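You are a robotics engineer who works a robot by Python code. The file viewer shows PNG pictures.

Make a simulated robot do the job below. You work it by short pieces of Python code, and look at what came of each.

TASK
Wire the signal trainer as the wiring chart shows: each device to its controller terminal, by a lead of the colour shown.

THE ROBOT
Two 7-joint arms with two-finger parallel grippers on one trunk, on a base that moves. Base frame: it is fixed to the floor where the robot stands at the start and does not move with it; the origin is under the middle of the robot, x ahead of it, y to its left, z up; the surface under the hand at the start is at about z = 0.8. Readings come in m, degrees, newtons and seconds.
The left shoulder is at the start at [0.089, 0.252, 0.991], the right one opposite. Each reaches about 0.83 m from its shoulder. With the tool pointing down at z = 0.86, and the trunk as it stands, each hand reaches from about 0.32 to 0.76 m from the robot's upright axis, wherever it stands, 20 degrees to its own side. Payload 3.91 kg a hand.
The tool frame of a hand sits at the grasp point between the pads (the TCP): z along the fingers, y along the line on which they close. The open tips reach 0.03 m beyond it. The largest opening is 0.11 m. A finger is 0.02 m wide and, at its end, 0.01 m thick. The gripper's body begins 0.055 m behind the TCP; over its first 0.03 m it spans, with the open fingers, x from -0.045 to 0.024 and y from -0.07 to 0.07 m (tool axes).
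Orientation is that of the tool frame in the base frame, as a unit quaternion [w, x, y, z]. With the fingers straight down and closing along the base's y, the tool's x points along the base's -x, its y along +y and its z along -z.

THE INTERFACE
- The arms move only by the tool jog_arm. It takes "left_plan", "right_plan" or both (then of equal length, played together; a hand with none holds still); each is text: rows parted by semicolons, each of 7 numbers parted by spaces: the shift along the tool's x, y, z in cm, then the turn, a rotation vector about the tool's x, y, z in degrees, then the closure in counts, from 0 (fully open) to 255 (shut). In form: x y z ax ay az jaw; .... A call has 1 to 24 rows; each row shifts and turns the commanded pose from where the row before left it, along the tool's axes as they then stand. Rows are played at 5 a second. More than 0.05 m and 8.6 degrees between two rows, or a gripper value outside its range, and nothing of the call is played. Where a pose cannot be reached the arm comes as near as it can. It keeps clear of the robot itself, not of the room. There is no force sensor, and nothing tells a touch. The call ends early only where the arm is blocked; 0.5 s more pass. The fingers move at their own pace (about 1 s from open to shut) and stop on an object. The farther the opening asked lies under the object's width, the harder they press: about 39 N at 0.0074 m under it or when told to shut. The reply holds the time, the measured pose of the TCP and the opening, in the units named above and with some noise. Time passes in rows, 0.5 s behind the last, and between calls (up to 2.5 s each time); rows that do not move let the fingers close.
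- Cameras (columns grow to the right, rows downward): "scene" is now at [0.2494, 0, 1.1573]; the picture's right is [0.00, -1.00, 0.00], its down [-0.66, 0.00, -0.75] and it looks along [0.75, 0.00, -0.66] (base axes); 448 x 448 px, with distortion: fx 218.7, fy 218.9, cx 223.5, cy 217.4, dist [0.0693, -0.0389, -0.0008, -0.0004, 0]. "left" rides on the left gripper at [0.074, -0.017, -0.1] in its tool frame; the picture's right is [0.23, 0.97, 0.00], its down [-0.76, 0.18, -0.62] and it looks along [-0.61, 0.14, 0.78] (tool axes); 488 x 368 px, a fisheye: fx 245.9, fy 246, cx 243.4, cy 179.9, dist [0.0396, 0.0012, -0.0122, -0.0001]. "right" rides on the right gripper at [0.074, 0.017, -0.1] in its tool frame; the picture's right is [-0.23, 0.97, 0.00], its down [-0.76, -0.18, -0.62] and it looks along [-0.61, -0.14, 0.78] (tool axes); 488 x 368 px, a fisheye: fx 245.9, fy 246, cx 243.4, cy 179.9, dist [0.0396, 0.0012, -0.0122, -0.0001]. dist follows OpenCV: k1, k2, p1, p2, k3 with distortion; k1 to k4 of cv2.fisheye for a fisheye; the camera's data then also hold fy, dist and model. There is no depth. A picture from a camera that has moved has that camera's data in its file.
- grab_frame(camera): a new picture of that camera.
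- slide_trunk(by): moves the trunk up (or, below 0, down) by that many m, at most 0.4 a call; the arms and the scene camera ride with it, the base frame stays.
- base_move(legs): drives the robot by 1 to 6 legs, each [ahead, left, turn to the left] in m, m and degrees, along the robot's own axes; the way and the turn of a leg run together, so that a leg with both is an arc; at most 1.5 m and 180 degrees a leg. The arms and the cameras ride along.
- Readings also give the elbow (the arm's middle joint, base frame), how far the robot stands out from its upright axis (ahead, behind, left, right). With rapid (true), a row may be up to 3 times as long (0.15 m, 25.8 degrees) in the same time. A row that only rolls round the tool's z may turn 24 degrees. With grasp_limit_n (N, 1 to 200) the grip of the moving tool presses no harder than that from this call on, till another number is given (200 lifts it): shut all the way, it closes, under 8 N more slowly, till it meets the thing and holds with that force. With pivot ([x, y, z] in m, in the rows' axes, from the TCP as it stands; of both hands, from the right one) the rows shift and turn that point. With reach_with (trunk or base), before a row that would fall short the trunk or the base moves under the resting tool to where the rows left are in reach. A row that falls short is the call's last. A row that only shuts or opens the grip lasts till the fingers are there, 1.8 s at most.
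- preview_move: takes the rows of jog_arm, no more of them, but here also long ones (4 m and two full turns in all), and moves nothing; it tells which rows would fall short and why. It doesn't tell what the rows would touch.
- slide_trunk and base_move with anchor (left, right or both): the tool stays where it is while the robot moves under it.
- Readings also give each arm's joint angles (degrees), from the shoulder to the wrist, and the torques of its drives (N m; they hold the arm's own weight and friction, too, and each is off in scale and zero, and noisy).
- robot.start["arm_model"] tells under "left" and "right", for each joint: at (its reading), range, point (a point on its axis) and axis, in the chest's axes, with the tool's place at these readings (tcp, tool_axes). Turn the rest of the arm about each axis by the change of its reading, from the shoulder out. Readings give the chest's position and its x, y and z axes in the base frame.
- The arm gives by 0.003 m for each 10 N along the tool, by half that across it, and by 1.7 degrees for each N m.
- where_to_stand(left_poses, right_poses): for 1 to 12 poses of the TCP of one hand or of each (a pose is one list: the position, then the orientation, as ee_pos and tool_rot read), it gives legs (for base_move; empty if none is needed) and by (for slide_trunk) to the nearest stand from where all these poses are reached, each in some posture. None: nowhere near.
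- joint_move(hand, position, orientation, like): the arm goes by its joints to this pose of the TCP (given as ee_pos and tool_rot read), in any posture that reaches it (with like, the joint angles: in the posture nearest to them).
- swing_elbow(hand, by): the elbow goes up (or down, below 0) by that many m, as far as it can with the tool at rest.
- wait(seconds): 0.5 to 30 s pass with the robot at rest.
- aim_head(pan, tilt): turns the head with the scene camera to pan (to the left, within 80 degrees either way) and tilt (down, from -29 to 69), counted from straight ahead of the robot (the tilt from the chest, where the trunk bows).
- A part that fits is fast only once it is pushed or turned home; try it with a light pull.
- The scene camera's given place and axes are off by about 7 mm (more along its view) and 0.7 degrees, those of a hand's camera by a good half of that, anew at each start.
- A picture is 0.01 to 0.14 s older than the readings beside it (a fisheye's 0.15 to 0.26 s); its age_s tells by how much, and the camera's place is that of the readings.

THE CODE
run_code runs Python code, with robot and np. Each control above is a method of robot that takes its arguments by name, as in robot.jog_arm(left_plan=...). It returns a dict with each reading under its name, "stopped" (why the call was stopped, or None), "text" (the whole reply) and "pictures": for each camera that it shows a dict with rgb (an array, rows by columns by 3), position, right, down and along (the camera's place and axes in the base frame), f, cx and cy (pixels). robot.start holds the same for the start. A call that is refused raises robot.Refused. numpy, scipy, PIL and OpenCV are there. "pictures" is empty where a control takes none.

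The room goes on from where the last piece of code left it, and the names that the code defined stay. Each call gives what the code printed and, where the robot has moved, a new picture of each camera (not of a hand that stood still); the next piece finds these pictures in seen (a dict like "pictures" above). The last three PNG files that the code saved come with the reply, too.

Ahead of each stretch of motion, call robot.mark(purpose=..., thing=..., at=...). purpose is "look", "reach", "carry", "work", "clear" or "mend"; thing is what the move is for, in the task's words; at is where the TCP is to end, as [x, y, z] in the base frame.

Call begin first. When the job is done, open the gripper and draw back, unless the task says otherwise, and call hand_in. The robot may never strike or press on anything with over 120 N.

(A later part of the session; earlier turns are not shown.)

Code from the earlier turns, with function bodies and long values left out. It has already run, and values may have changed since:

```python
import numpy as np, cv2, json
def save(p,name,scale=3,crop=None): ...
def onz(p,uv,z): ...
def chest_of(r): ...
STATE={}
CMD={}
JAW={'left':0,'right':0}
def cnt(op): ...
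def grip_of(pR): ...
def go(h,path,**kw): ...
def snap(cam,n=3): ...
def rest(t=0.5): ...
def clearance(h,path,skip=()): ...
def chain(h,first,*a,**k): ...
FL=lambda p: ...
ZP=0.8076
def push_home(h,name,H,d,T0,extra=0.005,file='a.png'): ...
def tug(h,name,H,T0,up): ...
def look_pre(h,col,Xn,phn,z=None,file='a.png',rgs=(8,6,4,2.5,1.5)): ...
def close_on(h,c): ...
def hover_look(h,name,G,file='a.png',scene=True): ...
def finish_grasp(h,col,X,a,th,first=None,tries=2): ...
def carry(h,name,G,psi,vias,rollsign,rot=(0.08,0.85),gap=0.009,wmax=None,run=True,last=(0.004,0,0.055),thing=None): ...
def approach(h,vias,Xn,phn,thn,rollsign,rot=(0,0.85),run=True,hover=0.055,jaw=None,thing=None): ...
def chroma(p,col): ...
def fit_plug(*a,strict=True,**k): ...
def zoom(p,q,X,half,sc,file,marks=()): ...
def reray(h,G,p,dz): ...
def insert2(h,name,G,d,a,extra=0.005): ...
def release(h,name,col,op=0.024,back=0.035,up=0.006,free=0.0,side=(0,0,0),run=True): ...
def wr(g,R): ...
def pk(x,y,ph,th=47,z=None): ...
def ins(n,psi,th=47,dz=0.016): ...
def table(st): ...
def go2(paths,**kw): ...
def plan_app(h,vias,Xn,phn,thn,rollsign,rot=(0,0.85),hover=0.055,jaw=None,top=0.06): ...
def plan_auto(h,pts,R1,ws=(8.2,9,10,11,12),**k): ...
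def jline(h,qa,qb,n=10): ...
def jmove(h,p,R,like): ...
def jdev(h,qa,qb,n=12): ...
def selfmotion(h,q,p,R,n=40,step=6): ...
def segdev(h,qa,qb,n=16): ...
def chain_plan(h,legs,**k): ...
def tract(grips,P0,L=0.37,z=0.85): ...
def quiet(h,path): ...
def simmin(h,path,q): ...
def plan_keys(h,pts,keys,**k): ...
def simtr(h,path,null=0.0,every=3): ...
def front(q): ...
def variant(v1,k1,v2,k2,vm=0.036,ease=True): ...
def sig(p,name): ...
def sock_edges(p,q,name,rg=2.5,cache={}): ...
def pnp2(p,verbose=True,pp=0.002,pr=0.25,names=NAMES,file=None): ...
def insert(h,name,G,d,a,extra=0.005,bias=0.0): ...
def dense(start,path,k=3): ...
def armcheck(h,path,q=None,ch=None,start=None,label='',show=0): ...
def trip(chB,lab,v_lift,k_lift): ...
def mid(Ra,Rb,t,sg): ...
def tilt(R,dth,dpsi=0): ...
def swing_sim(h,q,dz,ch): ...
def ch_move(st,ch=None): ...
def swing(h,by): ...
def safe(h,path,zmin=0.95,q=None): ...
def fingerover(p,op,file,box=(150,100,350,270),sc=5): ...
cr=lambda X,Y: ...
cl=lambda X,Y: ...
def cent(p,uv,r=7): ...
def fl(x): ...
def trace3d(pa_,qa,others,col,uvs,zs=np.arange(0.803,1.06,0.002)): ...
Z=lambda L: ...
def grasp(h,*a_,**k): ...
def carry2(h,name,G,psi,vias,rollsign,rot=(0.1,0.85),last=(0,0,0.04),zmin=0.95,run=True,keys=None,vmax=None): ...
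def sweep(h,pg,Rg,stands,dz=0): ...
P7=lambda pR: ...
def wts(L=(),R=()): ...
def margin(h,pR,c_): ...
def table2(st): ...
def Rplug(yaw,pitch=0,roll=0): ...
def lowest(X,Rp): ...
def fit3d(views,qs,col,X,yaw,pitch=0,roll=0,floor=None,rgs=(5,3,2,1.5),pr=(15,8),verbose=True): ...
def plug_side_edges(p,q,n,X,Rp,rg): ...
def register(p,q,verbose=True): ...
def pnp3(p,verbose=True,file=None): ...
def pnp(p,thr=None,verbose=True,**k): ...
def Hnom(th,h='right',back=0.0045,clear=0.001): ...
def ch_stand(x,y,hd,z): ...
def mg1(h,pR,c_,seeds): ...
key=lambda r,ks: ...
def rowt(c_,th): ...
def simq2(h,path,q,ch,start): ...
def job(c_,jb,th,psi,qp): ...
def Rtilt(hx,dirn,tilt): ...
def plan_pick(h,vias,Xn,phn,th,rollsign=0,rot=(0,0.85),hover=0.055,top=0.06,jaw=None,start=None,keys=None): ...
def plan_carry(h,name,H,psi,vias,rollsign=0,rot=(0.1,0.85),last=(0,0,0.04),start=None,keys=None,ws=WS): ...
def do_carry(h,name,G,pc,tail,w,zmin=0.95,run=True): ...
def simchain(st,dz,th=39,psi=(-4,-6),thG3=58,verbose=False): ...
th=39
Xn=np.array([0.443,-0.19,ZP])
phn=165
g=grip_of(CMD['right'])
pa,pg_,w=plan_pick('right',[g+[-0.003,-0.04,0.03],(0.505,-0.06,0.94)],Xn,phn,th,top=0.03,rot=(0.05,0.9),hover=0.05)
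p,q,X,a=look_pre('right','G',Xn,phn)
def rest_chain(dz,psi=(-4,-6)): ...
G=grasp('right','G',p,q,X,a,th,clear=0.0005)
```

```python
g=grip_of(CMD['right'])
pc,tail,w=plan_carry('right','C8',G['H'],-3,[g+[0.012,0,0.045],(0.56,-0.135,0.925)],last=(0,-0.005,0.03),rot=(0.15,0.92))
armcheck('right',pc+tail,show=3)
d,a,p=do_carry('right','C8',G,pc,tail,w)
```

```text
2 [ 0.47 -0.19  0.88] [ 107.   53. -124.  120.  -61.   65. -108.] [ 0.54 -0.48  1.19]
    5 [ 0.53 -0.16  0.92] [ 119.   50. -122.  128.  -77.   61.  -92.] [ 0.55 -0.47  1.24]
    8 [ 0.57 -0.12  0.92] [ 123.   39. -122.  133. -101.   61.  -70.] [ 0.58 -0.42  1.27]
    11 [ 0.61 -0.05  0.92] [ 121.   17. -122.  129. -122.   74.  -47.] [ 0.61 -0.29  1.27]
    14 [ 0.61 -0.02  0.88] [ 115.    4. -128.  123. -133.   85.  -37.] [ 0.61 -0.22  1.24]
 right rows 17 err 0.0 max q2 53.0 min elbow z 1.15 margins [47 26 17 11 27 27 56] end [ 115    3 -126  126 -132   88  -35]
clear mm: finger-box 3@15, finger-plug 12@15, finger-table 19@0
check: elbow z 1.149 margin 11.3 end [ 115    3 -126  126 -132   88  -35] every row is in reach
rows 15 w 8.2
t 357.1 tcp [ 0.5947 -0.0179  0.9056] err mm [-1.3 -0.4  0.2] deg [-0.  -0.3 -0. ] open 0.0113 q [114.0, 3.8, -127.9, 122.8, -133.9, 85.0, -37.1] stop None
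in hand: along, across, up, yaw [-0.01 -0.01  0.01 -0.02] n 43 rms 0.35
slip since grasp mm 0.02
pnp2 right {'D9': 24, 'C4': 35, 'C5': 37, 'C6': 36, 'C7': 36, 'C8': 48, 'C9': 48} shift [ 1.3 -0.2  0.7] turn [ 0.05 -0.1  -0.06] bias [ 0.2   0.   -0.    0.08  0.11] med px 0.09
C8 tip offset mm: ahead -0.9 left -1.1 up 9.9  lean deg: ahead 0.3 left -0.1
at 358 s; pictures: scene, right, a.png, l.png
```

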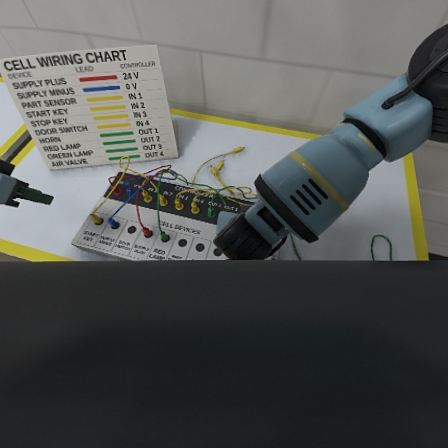

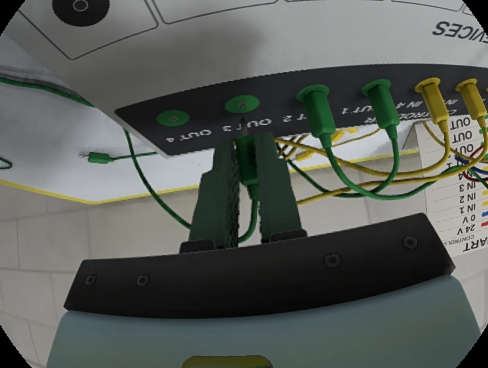

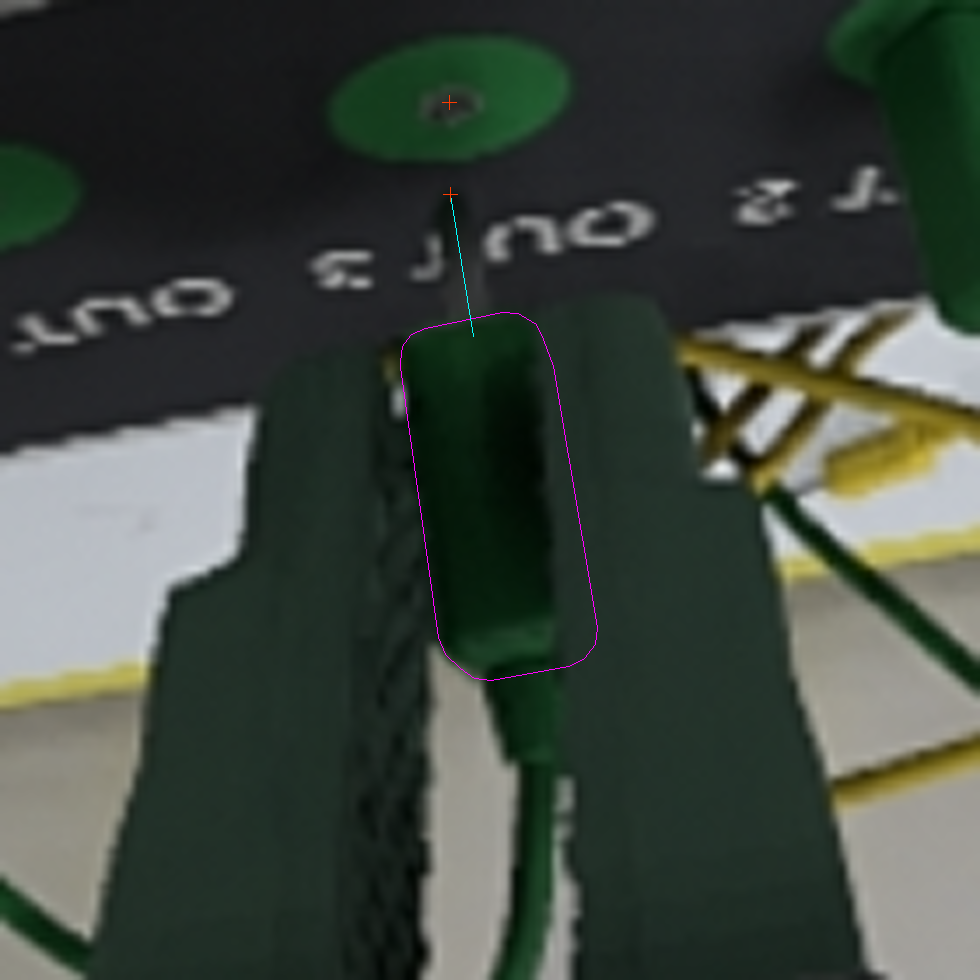

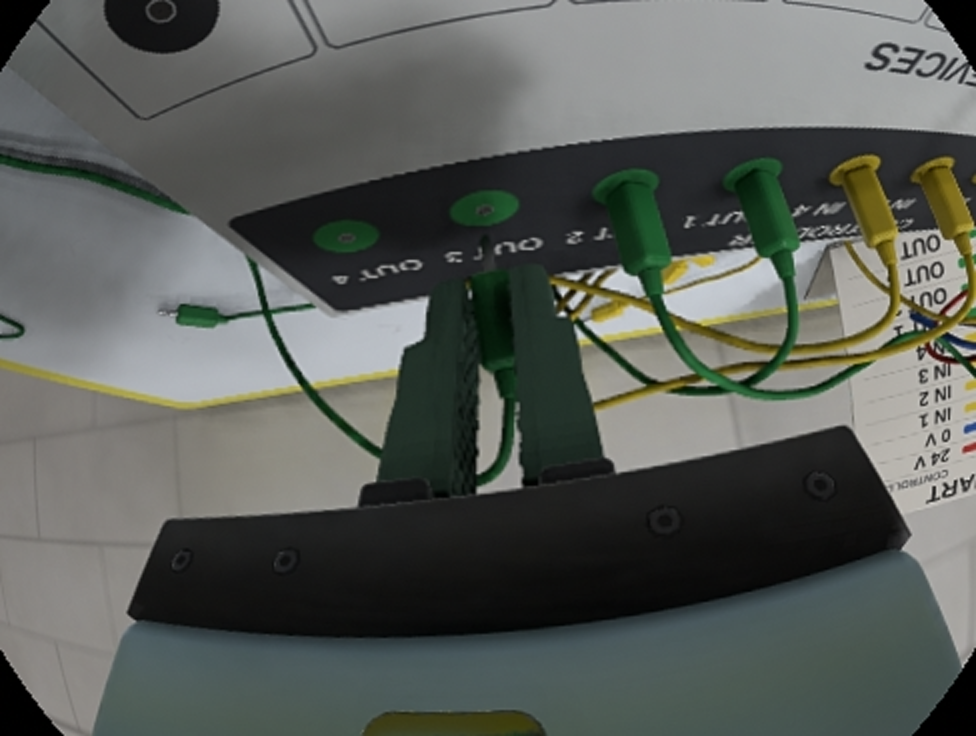

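```python
ok,d,a,T0,p=insert('right','C8',G,d,a); print(ok); save(p,'l.png',2)
```

```text
t 358.3 tcp [ 0.5968 -0.0172  0.897 ] err mm [-0.2 -0.4 -1.1] deg [-0.2  0.2 -0.1] open 0.0113 q [113.2, 3.7, -128.3, 121.6, -134.1, 84.1, -37.6] stop None
pnp2 right {'D9': 31, 'C4': 35, 'C5': 37, 'C6': 36, 'C7': 35, 'C8': 45, 'C9': 48} shift [ 0.4 -0.4  0.4] turn [ 0.04 -0.05 -0.08] bias [ 0.27 -0.   -0.    0.06  0.09] med px 0.1
C8 tip offset mm: ahead 0.2 left -0.0 up 2.3  lean deg: ahead -0.3 left -0.2
t 359.9 tcp [ 0.5933 -0.0173  0.8892] err mm [-3.5 -0.5 -0.1] deg [-0.3  0.4  0.1] open 0.0113 q [112.1, 3.4, -129.0, 120.9, -135.0, 83.8, -37.3] stop None
pnp2 right {'D9': 48, 'C4': 35, 'C5': 37, 'C6': 36, 'C7': 35, 'C8': 40, 'C9': 48} shift [0.2 0.8 0.6] turn [ 0.   -0.02  0.01] bias [ 0.27  0.   -0.    0.06  0.11] med px 0.1
C8 tip offset mm: ahead -1.3 left 0.3 up -6.4  lean deg: ahead -0.5 left -0.2
force [-4.1  0.4  2.2]
t 361.3 tcp [ 0.5942 -0.0176  0.883 ] err mm [-2.6 -0.8  6.1] deg [-0.2 -0.5  0.2] open 0.0113 q [110.9, 2.7, -129.9, 120.0, -136.4, 84.3, -36.5] stop None
force [-3.9 -1.6 15.3]
pnp2 right {'D8': 23, 'D9': 48, 'C4': 24, 'C5': 37, 'C6': 35, 'C7': 35, 'C9': 48} shift [1.2 0.6 1.2] turn [ 0.1  -0.07  0.04] bias [ 0.26  0.   -0.    0.04  0.05] med px 0.09
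C8 tip offset mm: ahead -1.3 left 0.3 up -13.3  lean deg: ahead 0.4 left -0.2
True
at 362 s; pictures: scene, right, a.png, l.png
```

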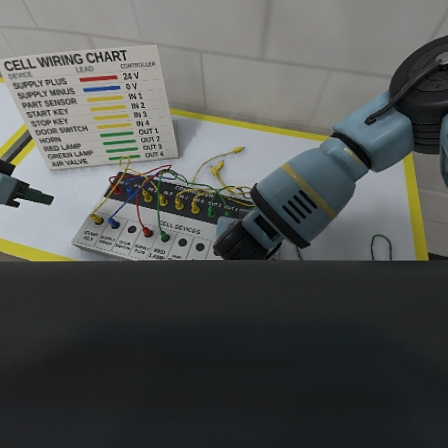

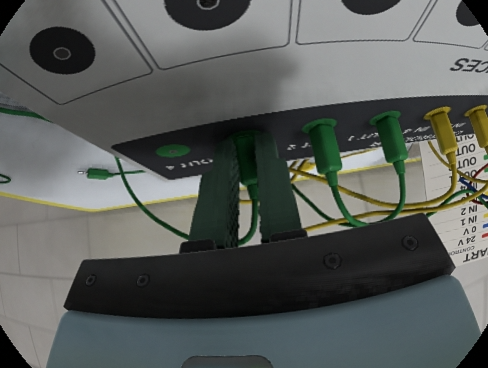

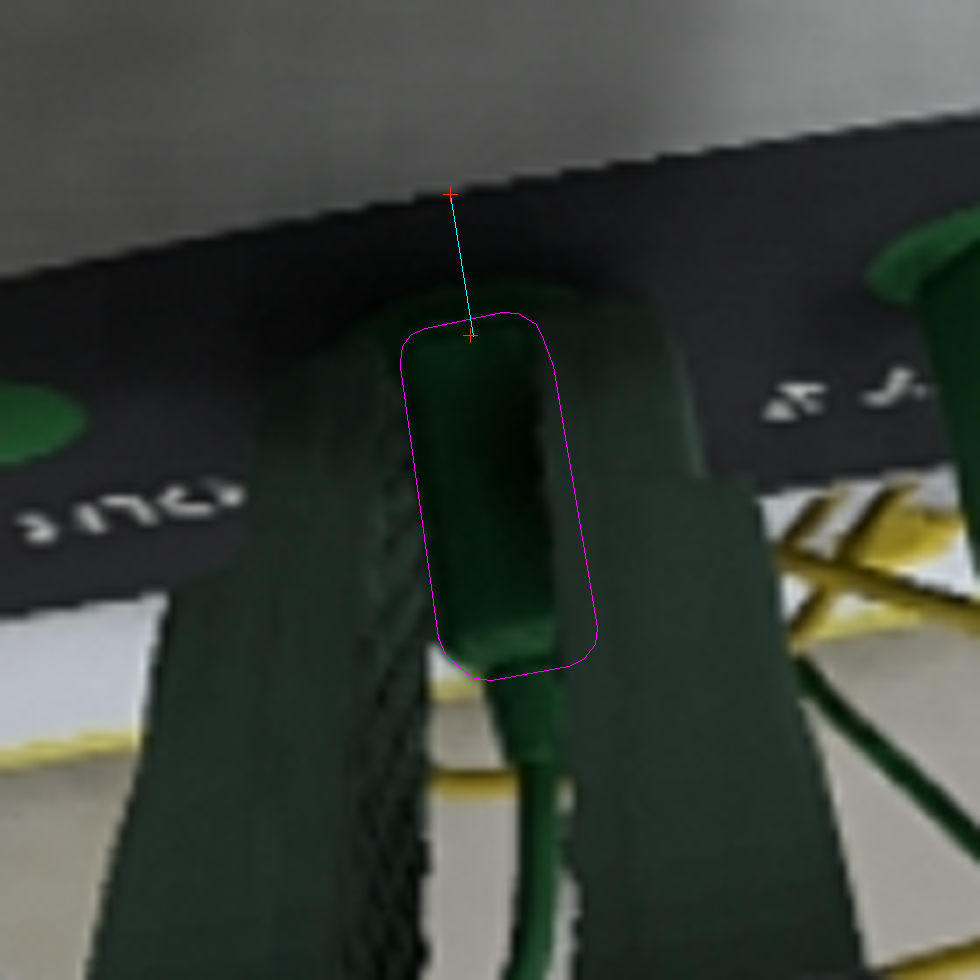

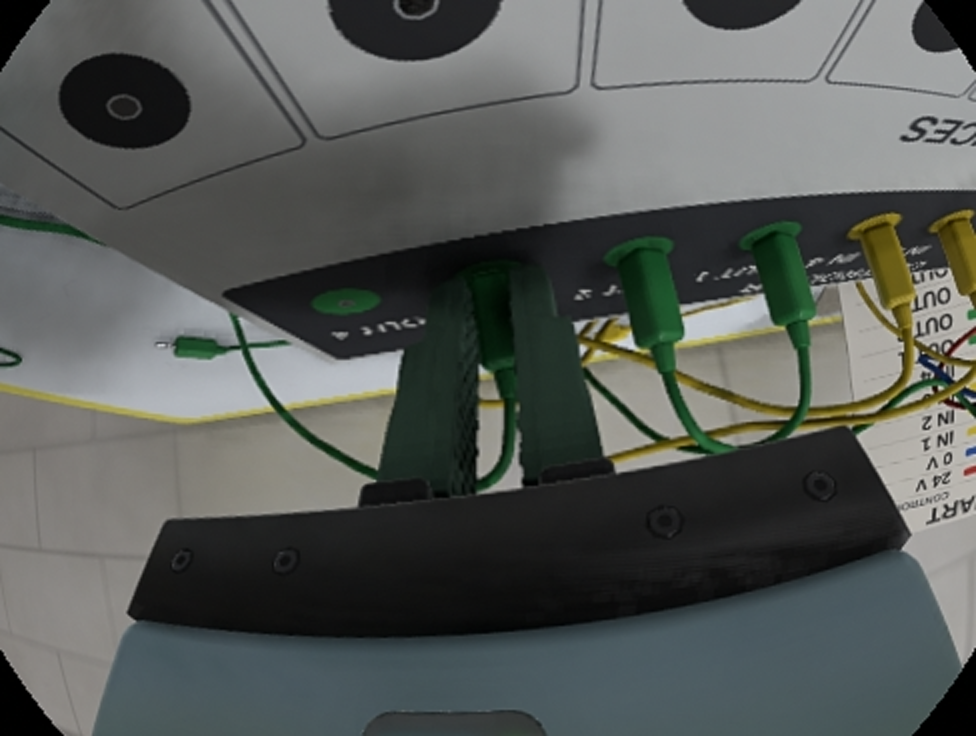

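```python
rows=release('right','C8','G',op=0.022,back=0.04,run=False); armcheck('right',rows); clearance('right',rows[1:],skip=('C8',))
if safe('right',rows): release('right','C8','G',op=0.022,back=0.04)
rest(); pr_=snap('right'); save(pr_,'r.png',2); pS=snap('scene'); save(pS,'s.png',4,crop=(130,120,420,265))
```

```text
preview 4 rows: every row is in reach
 right rows 4 err 0.0 max q2 3.0 min elbow z 1.22 margins [ 56  26  17  18  27  27 135] end [ 114    3 -125  126 -132   88  -35]
clear mm: finger-box 2@0, finger-plug 11@0
check: elbow z 1.215 margin 17.0 end [ 114    3 -125  126 -132   88  -35] every row is in reach
preview 4 rows: every row is in reach
t 363.3 tcp [ 0.5719 -0.0161  0.9161] err mm [ 0.1 -0.6 -3. ] deg [0.2 0.  0.2] open 0.0217 q [114.2, 2.8, -125.7, 126.0, -132.0, 88.1, -35.0] stop None
at 364 s; pictures: scene, right, r.png, s.png
```

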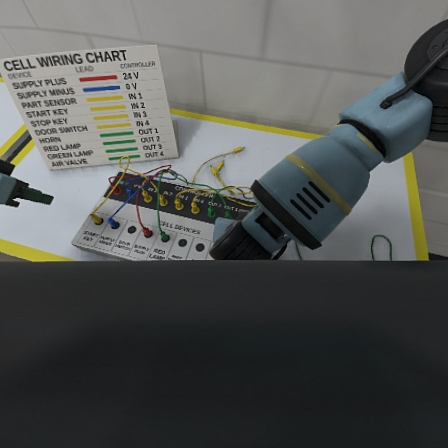

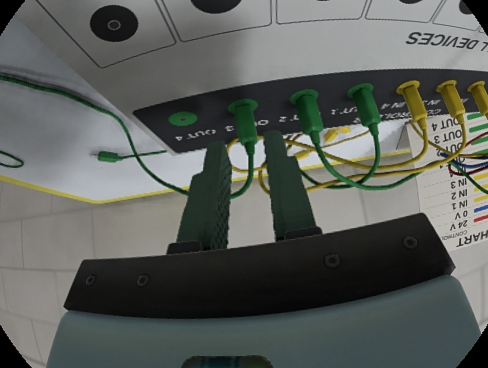

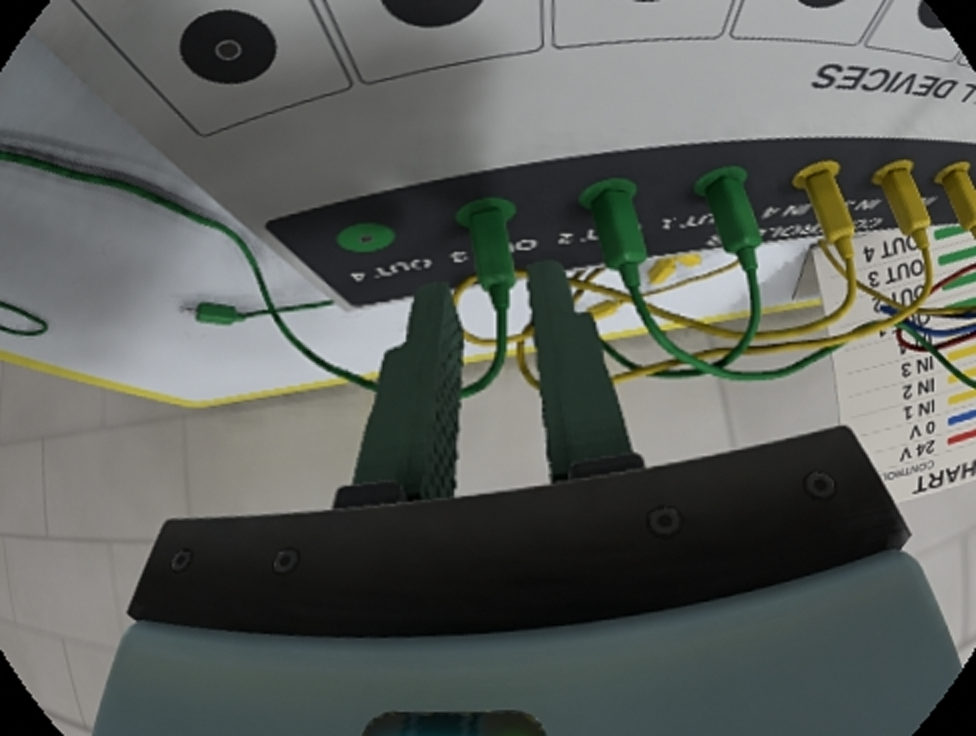

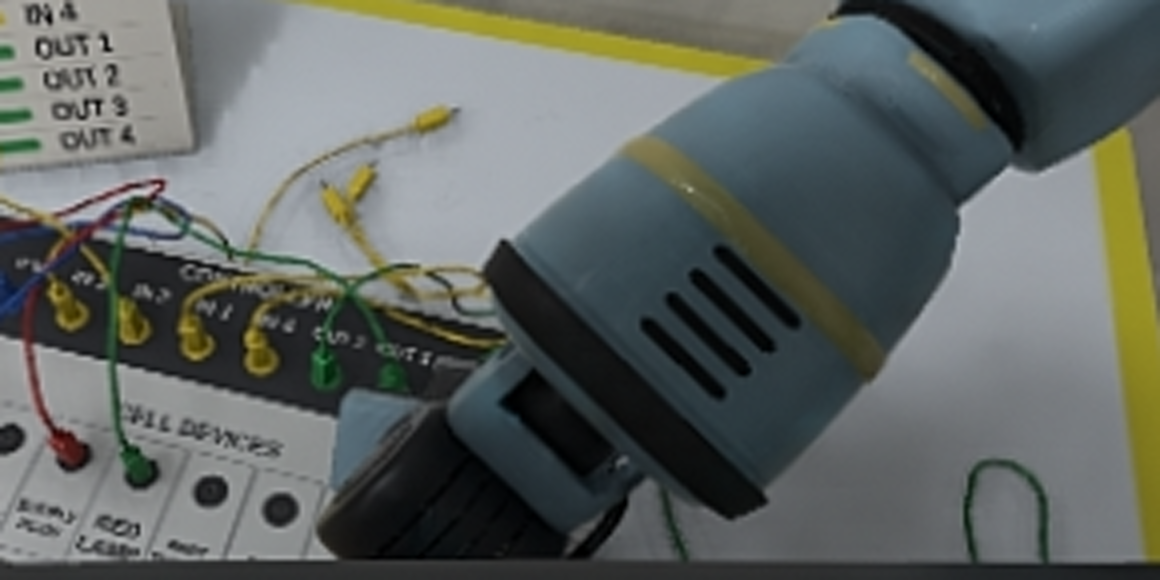

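```python
g=grip_of(CMD['right']); th=39; c_=chest_of(STATE)
for nm,xy,ph in (('G2a',(0.428,-0.363),155.4),('G2b',(0.4163,-0.397),178.9)):
    pa,pg_,w=plan_pick('right',[g+[-0.01,-0.03,0.04],(0.54,-0.22,0.945)],np.array([*xy,ZP]),ph,th,top=0.03,rot=(0.02,0.85),hover=0.05)
    q1=armcheck('right',pa+[pg_],label=nm); g2=grip_of(pg_[:2])
    for dz in (0,-0.04):
        q2=swing_sim('right',q1,dz,c_) if dz else q1
        pc,tail,w=plan_carry('right','C9',Hnom(th),-5,[g2+[0.015,0.003,0.04],(0.56,-0.2,0.925)],start=pg_[:2],last=(-0.008,-0.005,0.025),rot=(0.15,0.92)); armcheck('right',pc+tail,q=q2,start=pg_[:2],label='   %.2f'%dz)
```

```text
G2a right rows 15 err 0.0 max q2 86.0 min elbow z 1.19 margins [42 27  5  3 34 27 34] end [ 107   74 -142  107  -57   69 -138]
   0.00 right rows 17 err 0.0 max q2 82.0 min elbow z 1.19 margins [42 34  5  1 22 21 35] end [ 112   11 -126  133 -136   94  -35]
   -0.04 right rows 17 err 0.0 max q2 84.0 min elbow z 1.07 margins [84 46 41  1  6  3 41] end [  84   23 -102  133 -153  112  -60]
G2b right rows 15 err 0.0 max q2 79.0 min elbow z 1.19 margins [41 27  4  6 34 21 27] end [ 107   69 -143  109  -70   77 -145]
   0.00 right rows 17 err 0.0 max q2 75.0 min elbow z 1.19 margins [42 34  4  3 22 21 28] end [ 111   11 -126  133 -137   94  -35]
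   -0.04 right rows 17 err 0.0 max q2 79.0 min elbow z 1.1 margins [73 44 36  3 10  6 31] end [  90   21 -108  133 -149  109  -54]
at 364 s; pictures: none, as the robot has not moved
```

```python
for nm,xy,ph in (('G2a',(0.428,-0.363),155.4),('G2b',(0.4163,-0.397),178.9)):
    pa,pg_,w=plan_pick('right',[g+[-0.008,-0.03,0.04],(0.555,-0.2,0.945)],np.array([*xy,ZP]),ph,th,top=0.03,rot=(0.04,0.62),hover=0.05)
    q1=armcheck('right',pa+[pg_],label=nm); g2=grip_of(pg_[:2]); clearance('right',pa+[pg_])
    for dz in (0,-0.025):
        q2=swing_sim('right',q1,dz,c_) if dz else q1
        pc,tail,w=plan_carry('right','C9',Hnom(th),-5,[g2+[0.015,0.003,0.04],(0.56,-0.2,0.915)],start=pg_[:2],last=(-0.008,-0.005,0.025),rot=(0.3,0.94)); armcheck('right',pc+tail,q=q2,start=pg_[:2],label='   %.2f'%dz)
    clearance('right',pc)
```

```text
G2a right rows 19 err 0.0 max q2 85.0 min elbow z 1.18 margins [47 27 12  7 33 26 36] end [ 101   75 -135  107  -59   71 -136]
clear mm: finger-table 1@18, body-table 27@18, finger-plug 30@0
   0.00 right rows 18 err 0.0 max q2 78.0 min elbow z 1.18 margins [49 34 12  5 22 20 37] end [ 110   11 -125  133 -137   95  -36]
   -0.03 right rows 18 err 0.0 max q2 81.0 min elbow z 1.11 margins [73 43 33  5 12  8 40] end [  93   20 -110  133 -147  107  -52]
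clear mm: finger-table 20@0, finger-plug 22@15, finger-box 28@15
G2b right rows 18 err 0.0 max q2 80.0 min elbow z 1.18 margins [46 27 10 10 33 19 28] end [ 103   71 -137  109  -72   79 -144]
clear mm: finger-table 1@17, body-table 27@17, finger-plug 30@0
   0.00 right rows 18 err 0.0 max q2 73.0 min elbow z 1.18 margins [48 35 10  7 22 20 29] end [ 110   12 -125  133 -137   95  -36]
   -0.03 right rows 18 err 0.0 max q2 76.0 min elbow z 1.13 margins [66 42 29  7 14 10 31] end [  97   19 -114  133 -145  105  -48]
clear mm: finger-table 20@0, finger-plug 22@15, finger-box 28@15
at 364 s; pictures: none, as the robot has not moved
```

```python
Xn=np.array([0.4163,-0.397,ZP]); phn=178.9
pa,pg_,w=plan_pick('right',[g+[-0.008,-0.03,0.04],(0.555,-0.2,0.945)],Xn,phn,th,top=0.03,rot=(0.04,0.62),hover=0.05,jaw=cnt(0.026))
if safe('right',pa+[pg_]):
    robot.mark(purpose='reach',thing='plug of the last loose green lead',at=FL(pg_[0])); go('right',pa,**({'rapid':True} if w>8.3 else {})); rest()
    p,q,X,a=look_pre('right','G',Xn,phn); save(p,'r.png',2); pS=snap('scene'); save(pS,'s.png',4,crop=(130,120,420,265))
```

```text
check: elbow z 1.181 margin 10.0 end [ 103   71 -137  109  -72   79 -144] every row is in reach
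t 367.6 tcp [ 0.4347 -0.3999  0.8767] err mm [-0.6 -2.8 -1.5] deg [ 0.   0.3 -0.2] open 0.0256 q [98.8, 79.3, -122.9, 115.1, -73.6, 90.9, -139.6] stop None
no sockets
no socket edges
plug [ 0.4165 -0.398   0.8076] 178.5 rms 0.1 n 112 | free z [ 0.4163 -0.3981  0.8071] 0.11
at 368 s; pictures: scene, right, a.png, r.png, s.png
```

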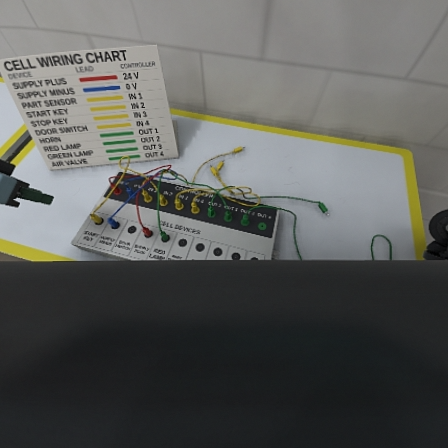

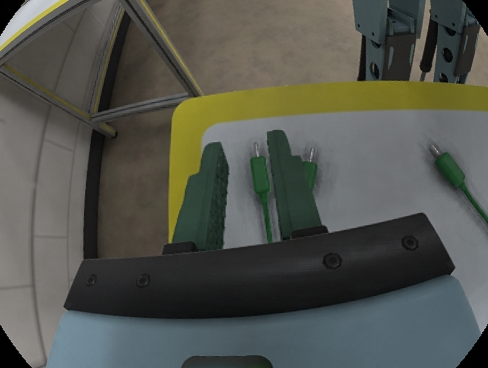

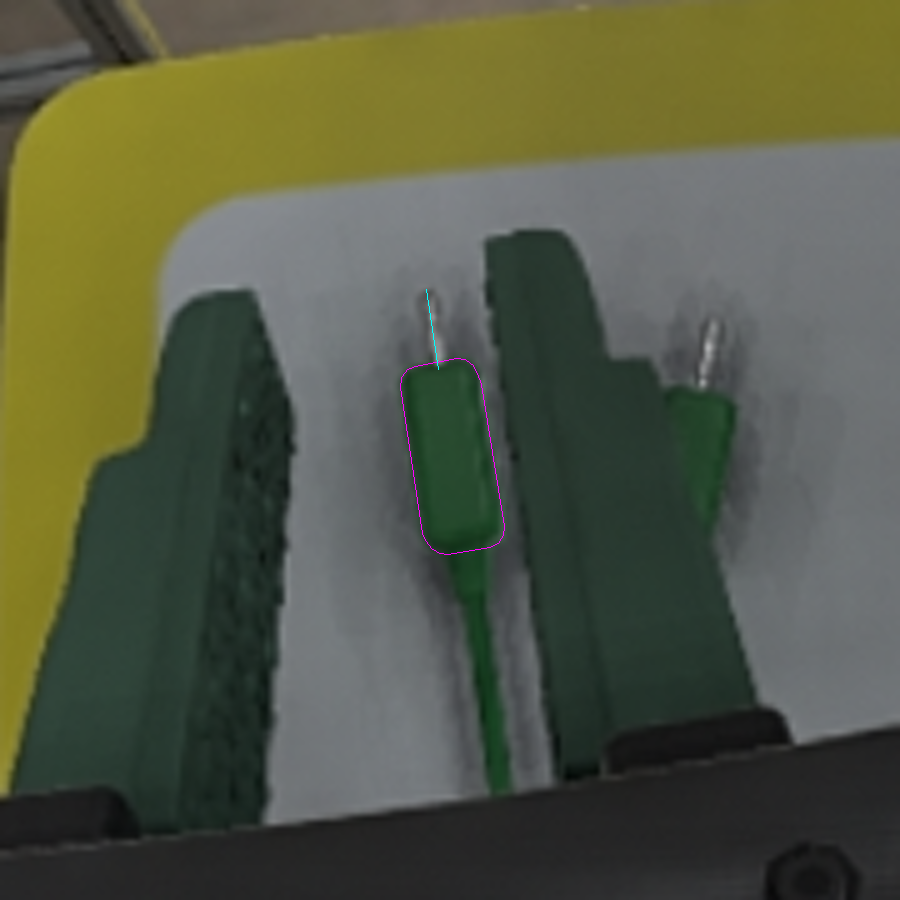

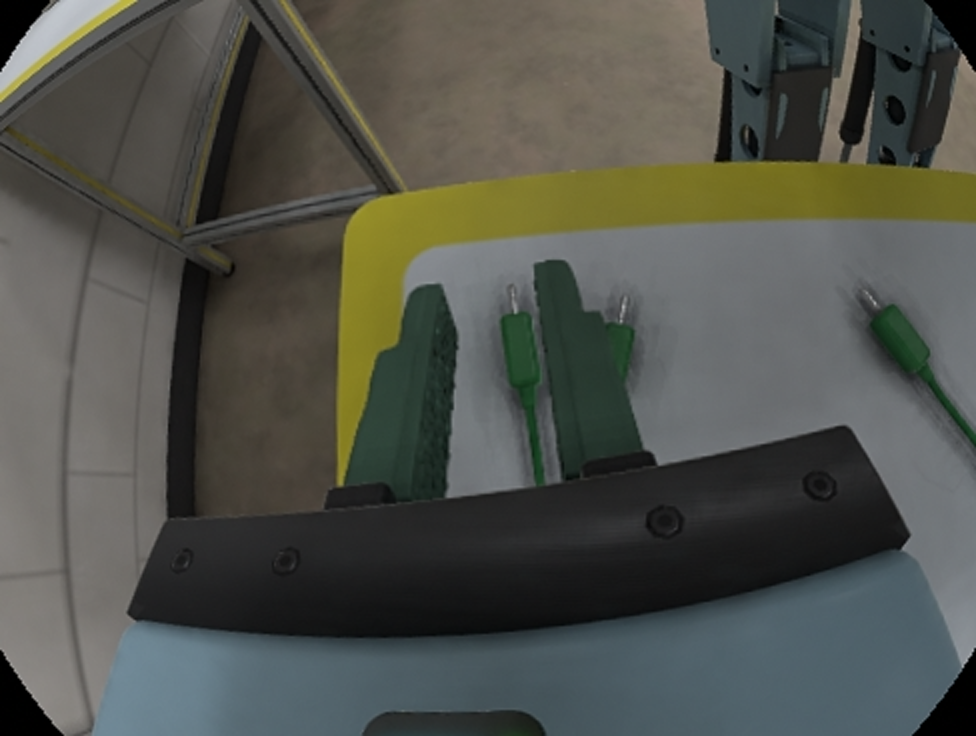

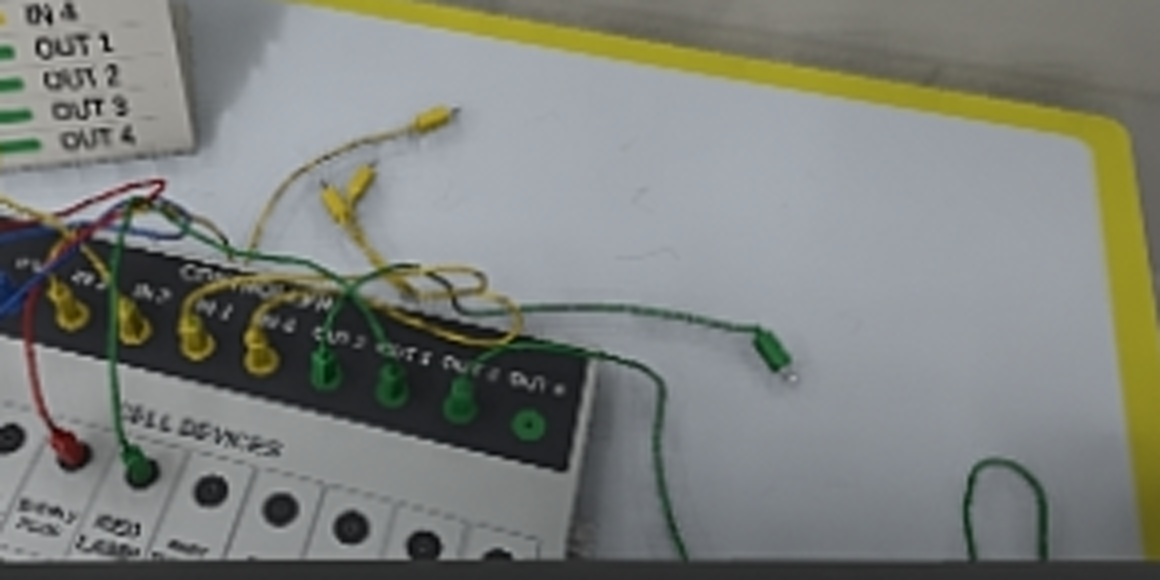

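```python
def near(q,uv,z=ZP):
    X=np.array(onz(q,uv,z)); return X if X.ndim==1 else X[0]
x0=near(q,(450,170))
for ph in (180,200,220):
    r=fit_plug([p],'G',x0[0],x0[1],ph,z=ZP,qs=[q],strict=False); print('G1b',r[0],r[1],r[2],len(r[3][0][0]))
JAW['right']=cnt(0.0225)
G=grasp('right','G',p,q,X,a,th,clear=0.0008,back=0.0052)
if G: save(G['p'],'r.png',2); print(G['c0']*1e3,G['H'][0]*1e3,G['th'])
```

```text
G1b [ 0.4445 -0.2325  0.8076] 208.47694592721615 0.2818435143175646 103
G1b [ 0.4445 -0.2325  0.8076] 208.49220280122128 0.28058673825253366 103
G1b [ 0.4445 -0.2325  0.8076] 208.51202190363762 0.28556176324110305 103
clear mm: finger-table 1@0, body-table 26@0
t 369.2 tcp [ 0.4342 -0.3968  0.8255] err mm [-1.2 -1.1 -2.5] deg [0.  0.4 0.1] open 0.0223 q [88.0, 73.2, -119.8, 107.8, -75.1, 84.3, -142.3] stop None
no sockets
no socket edges
plug in tool (along,across,up mm): by height [ 18.8   1.7 -19.1] by size [ 18.5   1.6 -18.3] rms 0.17 0.16 th 38.8 yaw 0.3
finger tip above the support mm -1.2
behind face 4.0, above support -1.2, across 1.6 mm
t 370.2 tcp [ 0.4342 -0.397   0.8256] err mm [-1.2 -1.3 -2.4] deg [ 0.1  0.1 -0.7] open 0.0119 q [88.0, 73.5, -119.8, 107.8, -74.9, 84.1, -142.2] stop None
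no sockets
no socket edges
no sockets
no socket edges
hand rose mm -0.1 opening 0.0119
in hand: along, across, up, yaw [-0.13  0.08 -0.    0.  ] n 42 rms 0.12
[-2.6014 -0.25   25.8466] [-2.6848 -0.25   25.7496] 38.79786726808996
at 371 s; pictures: scene, right, a.png, r.png
```

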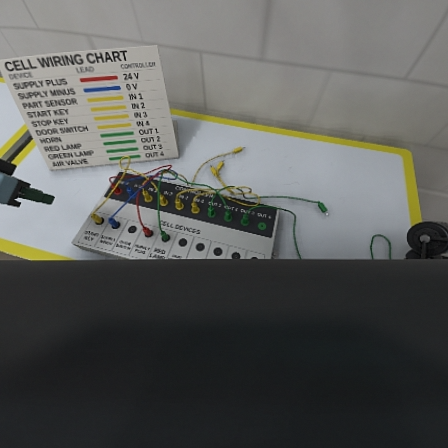

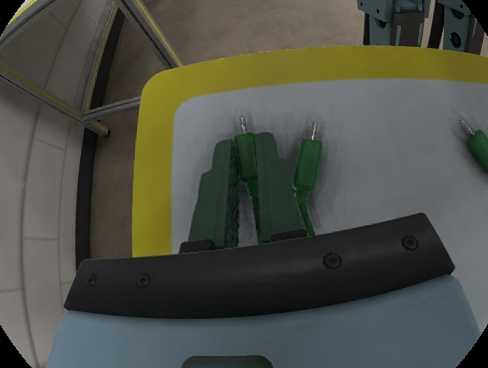

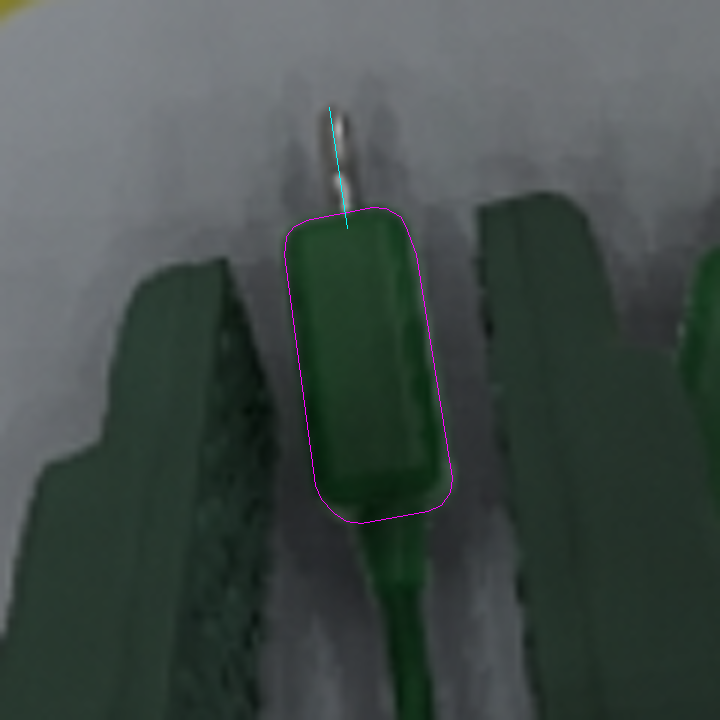

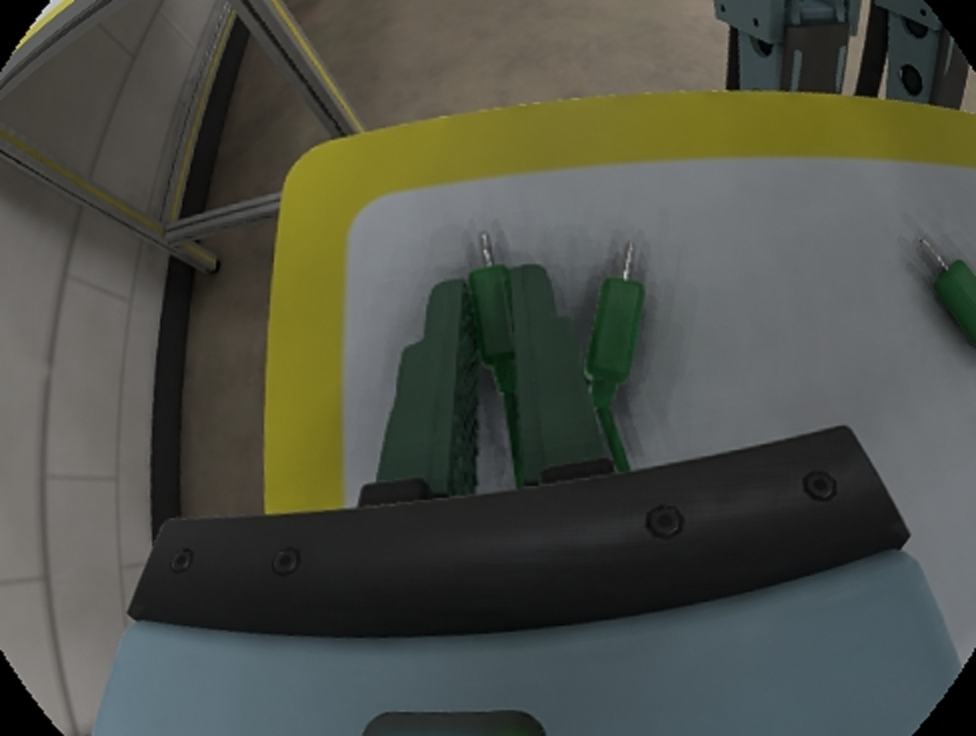

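```python
g=grip_of(CMD['right'])
pc,tail,w=plan_carry('right','C9',G['H'],-5,[g+[0.018,0.003,0.04],(0.56,-0.21,0.912)],last=(-0.008,-0.005,0.022),rot=(0.3,0.94))
armcheck('right',pc+tail,show=3)
d,a,p=do_carry('right','C9',G,pc,tail,w)
```

```text
2 [ 0.47 -0.36  0.88] [  97.   71. -114.  109.  -68.   95. -136.] [ 0.45 -0.55  1.18]
    5 [ 0.52 -0.29  0.9 ] [ 103.   66. -109.  119.  -75.   87. -120.] [ 0.48 -0.54  1.19]
    8 [ 0.56 -0.21  0.91] [ 106.   57. -107.  130.  -94.   79.  -96.] [ 0.52 -0.5   1.2 ]
    11 [ 0.58 -0.13  0.91] [ 105.   39. -109.  136. -120.   85.  -66.] [ 0.58 -0.42  1.2 ]
    14 [ 0.6  -0.07  0.9 ] [ 101.   20. -115.  132. -143.  100.  -49.] [ 0.61 -0.31  1.17]
    17 [ 0.59 -0.06  0.9 ] [  99.   18. -116.  132. -143.  102.  -46.] [ 0.61 -0.3   1.16]
 right rows 18 err 0.0 max q2 75.0 min elbow z 1.14 margins [63 41 27  8 16 13 31] end [  99   18 -116  132 -143  102  -46]
clear mm: finger-box 4@16, finger-plug 11@16, finger-table 19@0, body-table 45@0
check: elbow z 1.143 margin 8.0 end [  99   18 -116  132 -143  102  -46] every row is in reach
rows 16 w 8.2
t 374.4 tcp [ 0.591  -0.0653  0.9061] err mm [-0.2 -1.7 -0.6] deg [-0.1 -0.  -0. ] open 0.0119 q [99.6, 20.0, -117.1, 129.3, -145.0, 97.7, -49.1] stop None
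in hand: along, across, up, yaw [-0.05  0.1   0.   -0.  ] n 41 rms 0.12
slip since grasp mm 0.07
pnp2 right {'C5': 36, 'C6': 37, 'C7': 36, 'C8': 36, 'C9': 48} shift [ 0.5 -0.3  0.7] turn [-0.02 -0.06 -0.06] bias [0.   0.   0.   0.07 0.07] med px 0.09
C9 tip offset mm: ahead 0.4 left -2.2 up 9.1  lean deg: ahead -0.1 left -0.1
at 375 s; pictures: scene, right, a.png, l.png
```

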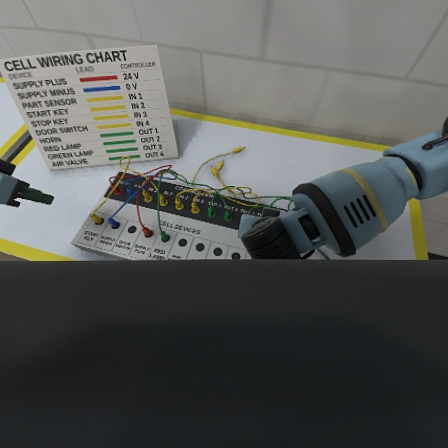

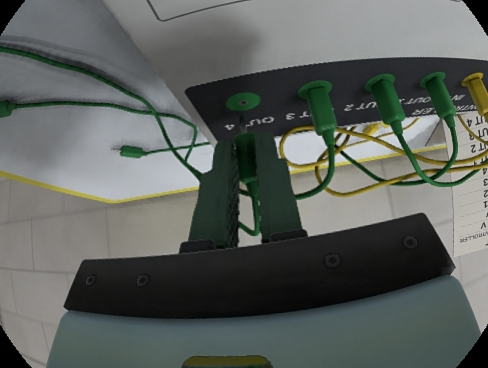

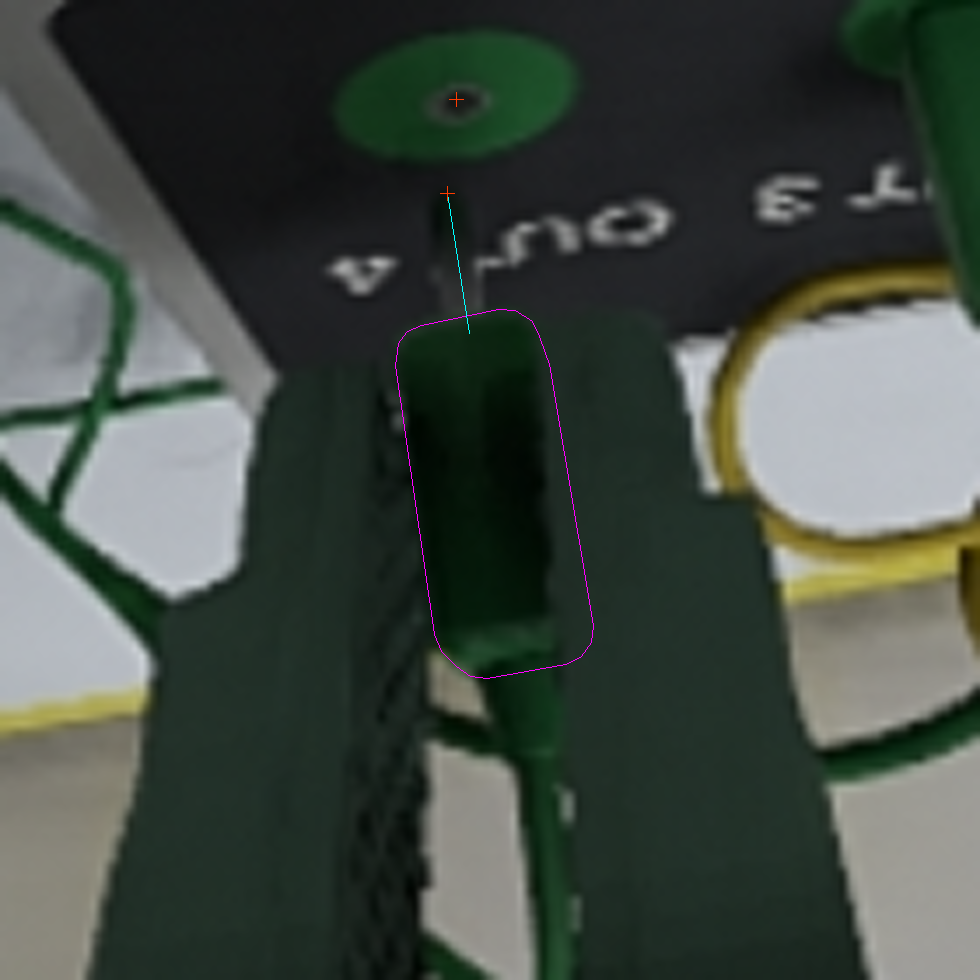

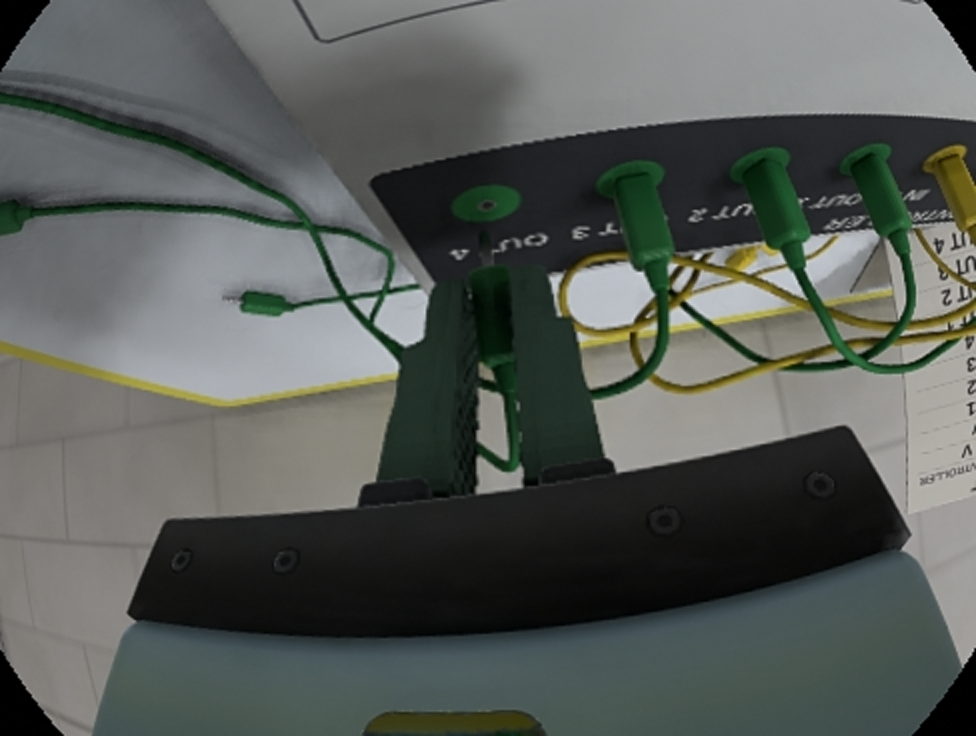

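```python
ok,d,a,T0,p=insert('right','C9',G,d,a); print(ok); save(p,'l.png',2)
```

```text
t 375.6 tcp [ 0.5911 -0.0626  0.9002] err mm [ 0.2 -0.6  0.2] deg [-0.1 -0.2  0. ] open 0.0119 q [98.8, 19.2, -117.7, 128.3, -146.0, 97.7, -48.6] stop None
pnp2 right {'C5': 37, 'C6': 36, 'C7': 36, 'C8': 37, 'C9': 45} shift [0.2 1.6 0.2] turn [-0.02  0.1  -0.04] bias [-0.    0.   -0.    0.09  0.12] med px 0.1
C9 tip offset mm: ahead 0.1 left 1.3 up 3.2  lean deg: ahead 0.2 left 0.0
t 377.0 tcp [ 0.5897 -0.0626  0.8899] err mm [-1.   0.3 -0.4] deg [-0.  0.  0.] open 0.0119 q [97.9, 19.0, -118.6, 127.4, -147.0, 97.1, -48.4] stop None
no sockets
pnp2 right {'C5': 24, 'C6': 36, 'C7': 36, 'C8': 36, 'C9': 41} shift [-0.3  0.4 -0. ] turn [0.04 0.02 0.02] bias [-0.   -0.   -0.    0.04  0.1 ] med px 0.1
C9 tip offset mm: ahead -1.0 left 0.4 up -6.3  lean deg: ahead 0.1 left -0.1
force [-2.7 -1.1  2.3]
t 378.4 tcp [ 0.5885 -0.0637  0.8816] err mm [-2.2 -0.8  3.8] deg [-0.2 -0.7 -0.1] open 0.0119 q [96.9, 18.5, -119.5, 126.5, -148.7, 97.1, -47.8] stop None
force [-2.3 -2.4 16.3]
no sockets
pnp2 right {'D9': 22, 'C5': 21, 'C6': 36, 'C7': 35, 'C8': 37} shift [ 1.3  1.  -0.7] turn [ 0.04 -0.16 -0.02] bias [ 0.05 -0.    0.    0.04  0.11] med px 0.11
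C9 tip offset mm: ahead -0.9 left 0.3 up -13.4  lean deg: ahead 1.1 left -0.0
True
at 379 s; pictures: scene, right, a.png, l.png
```

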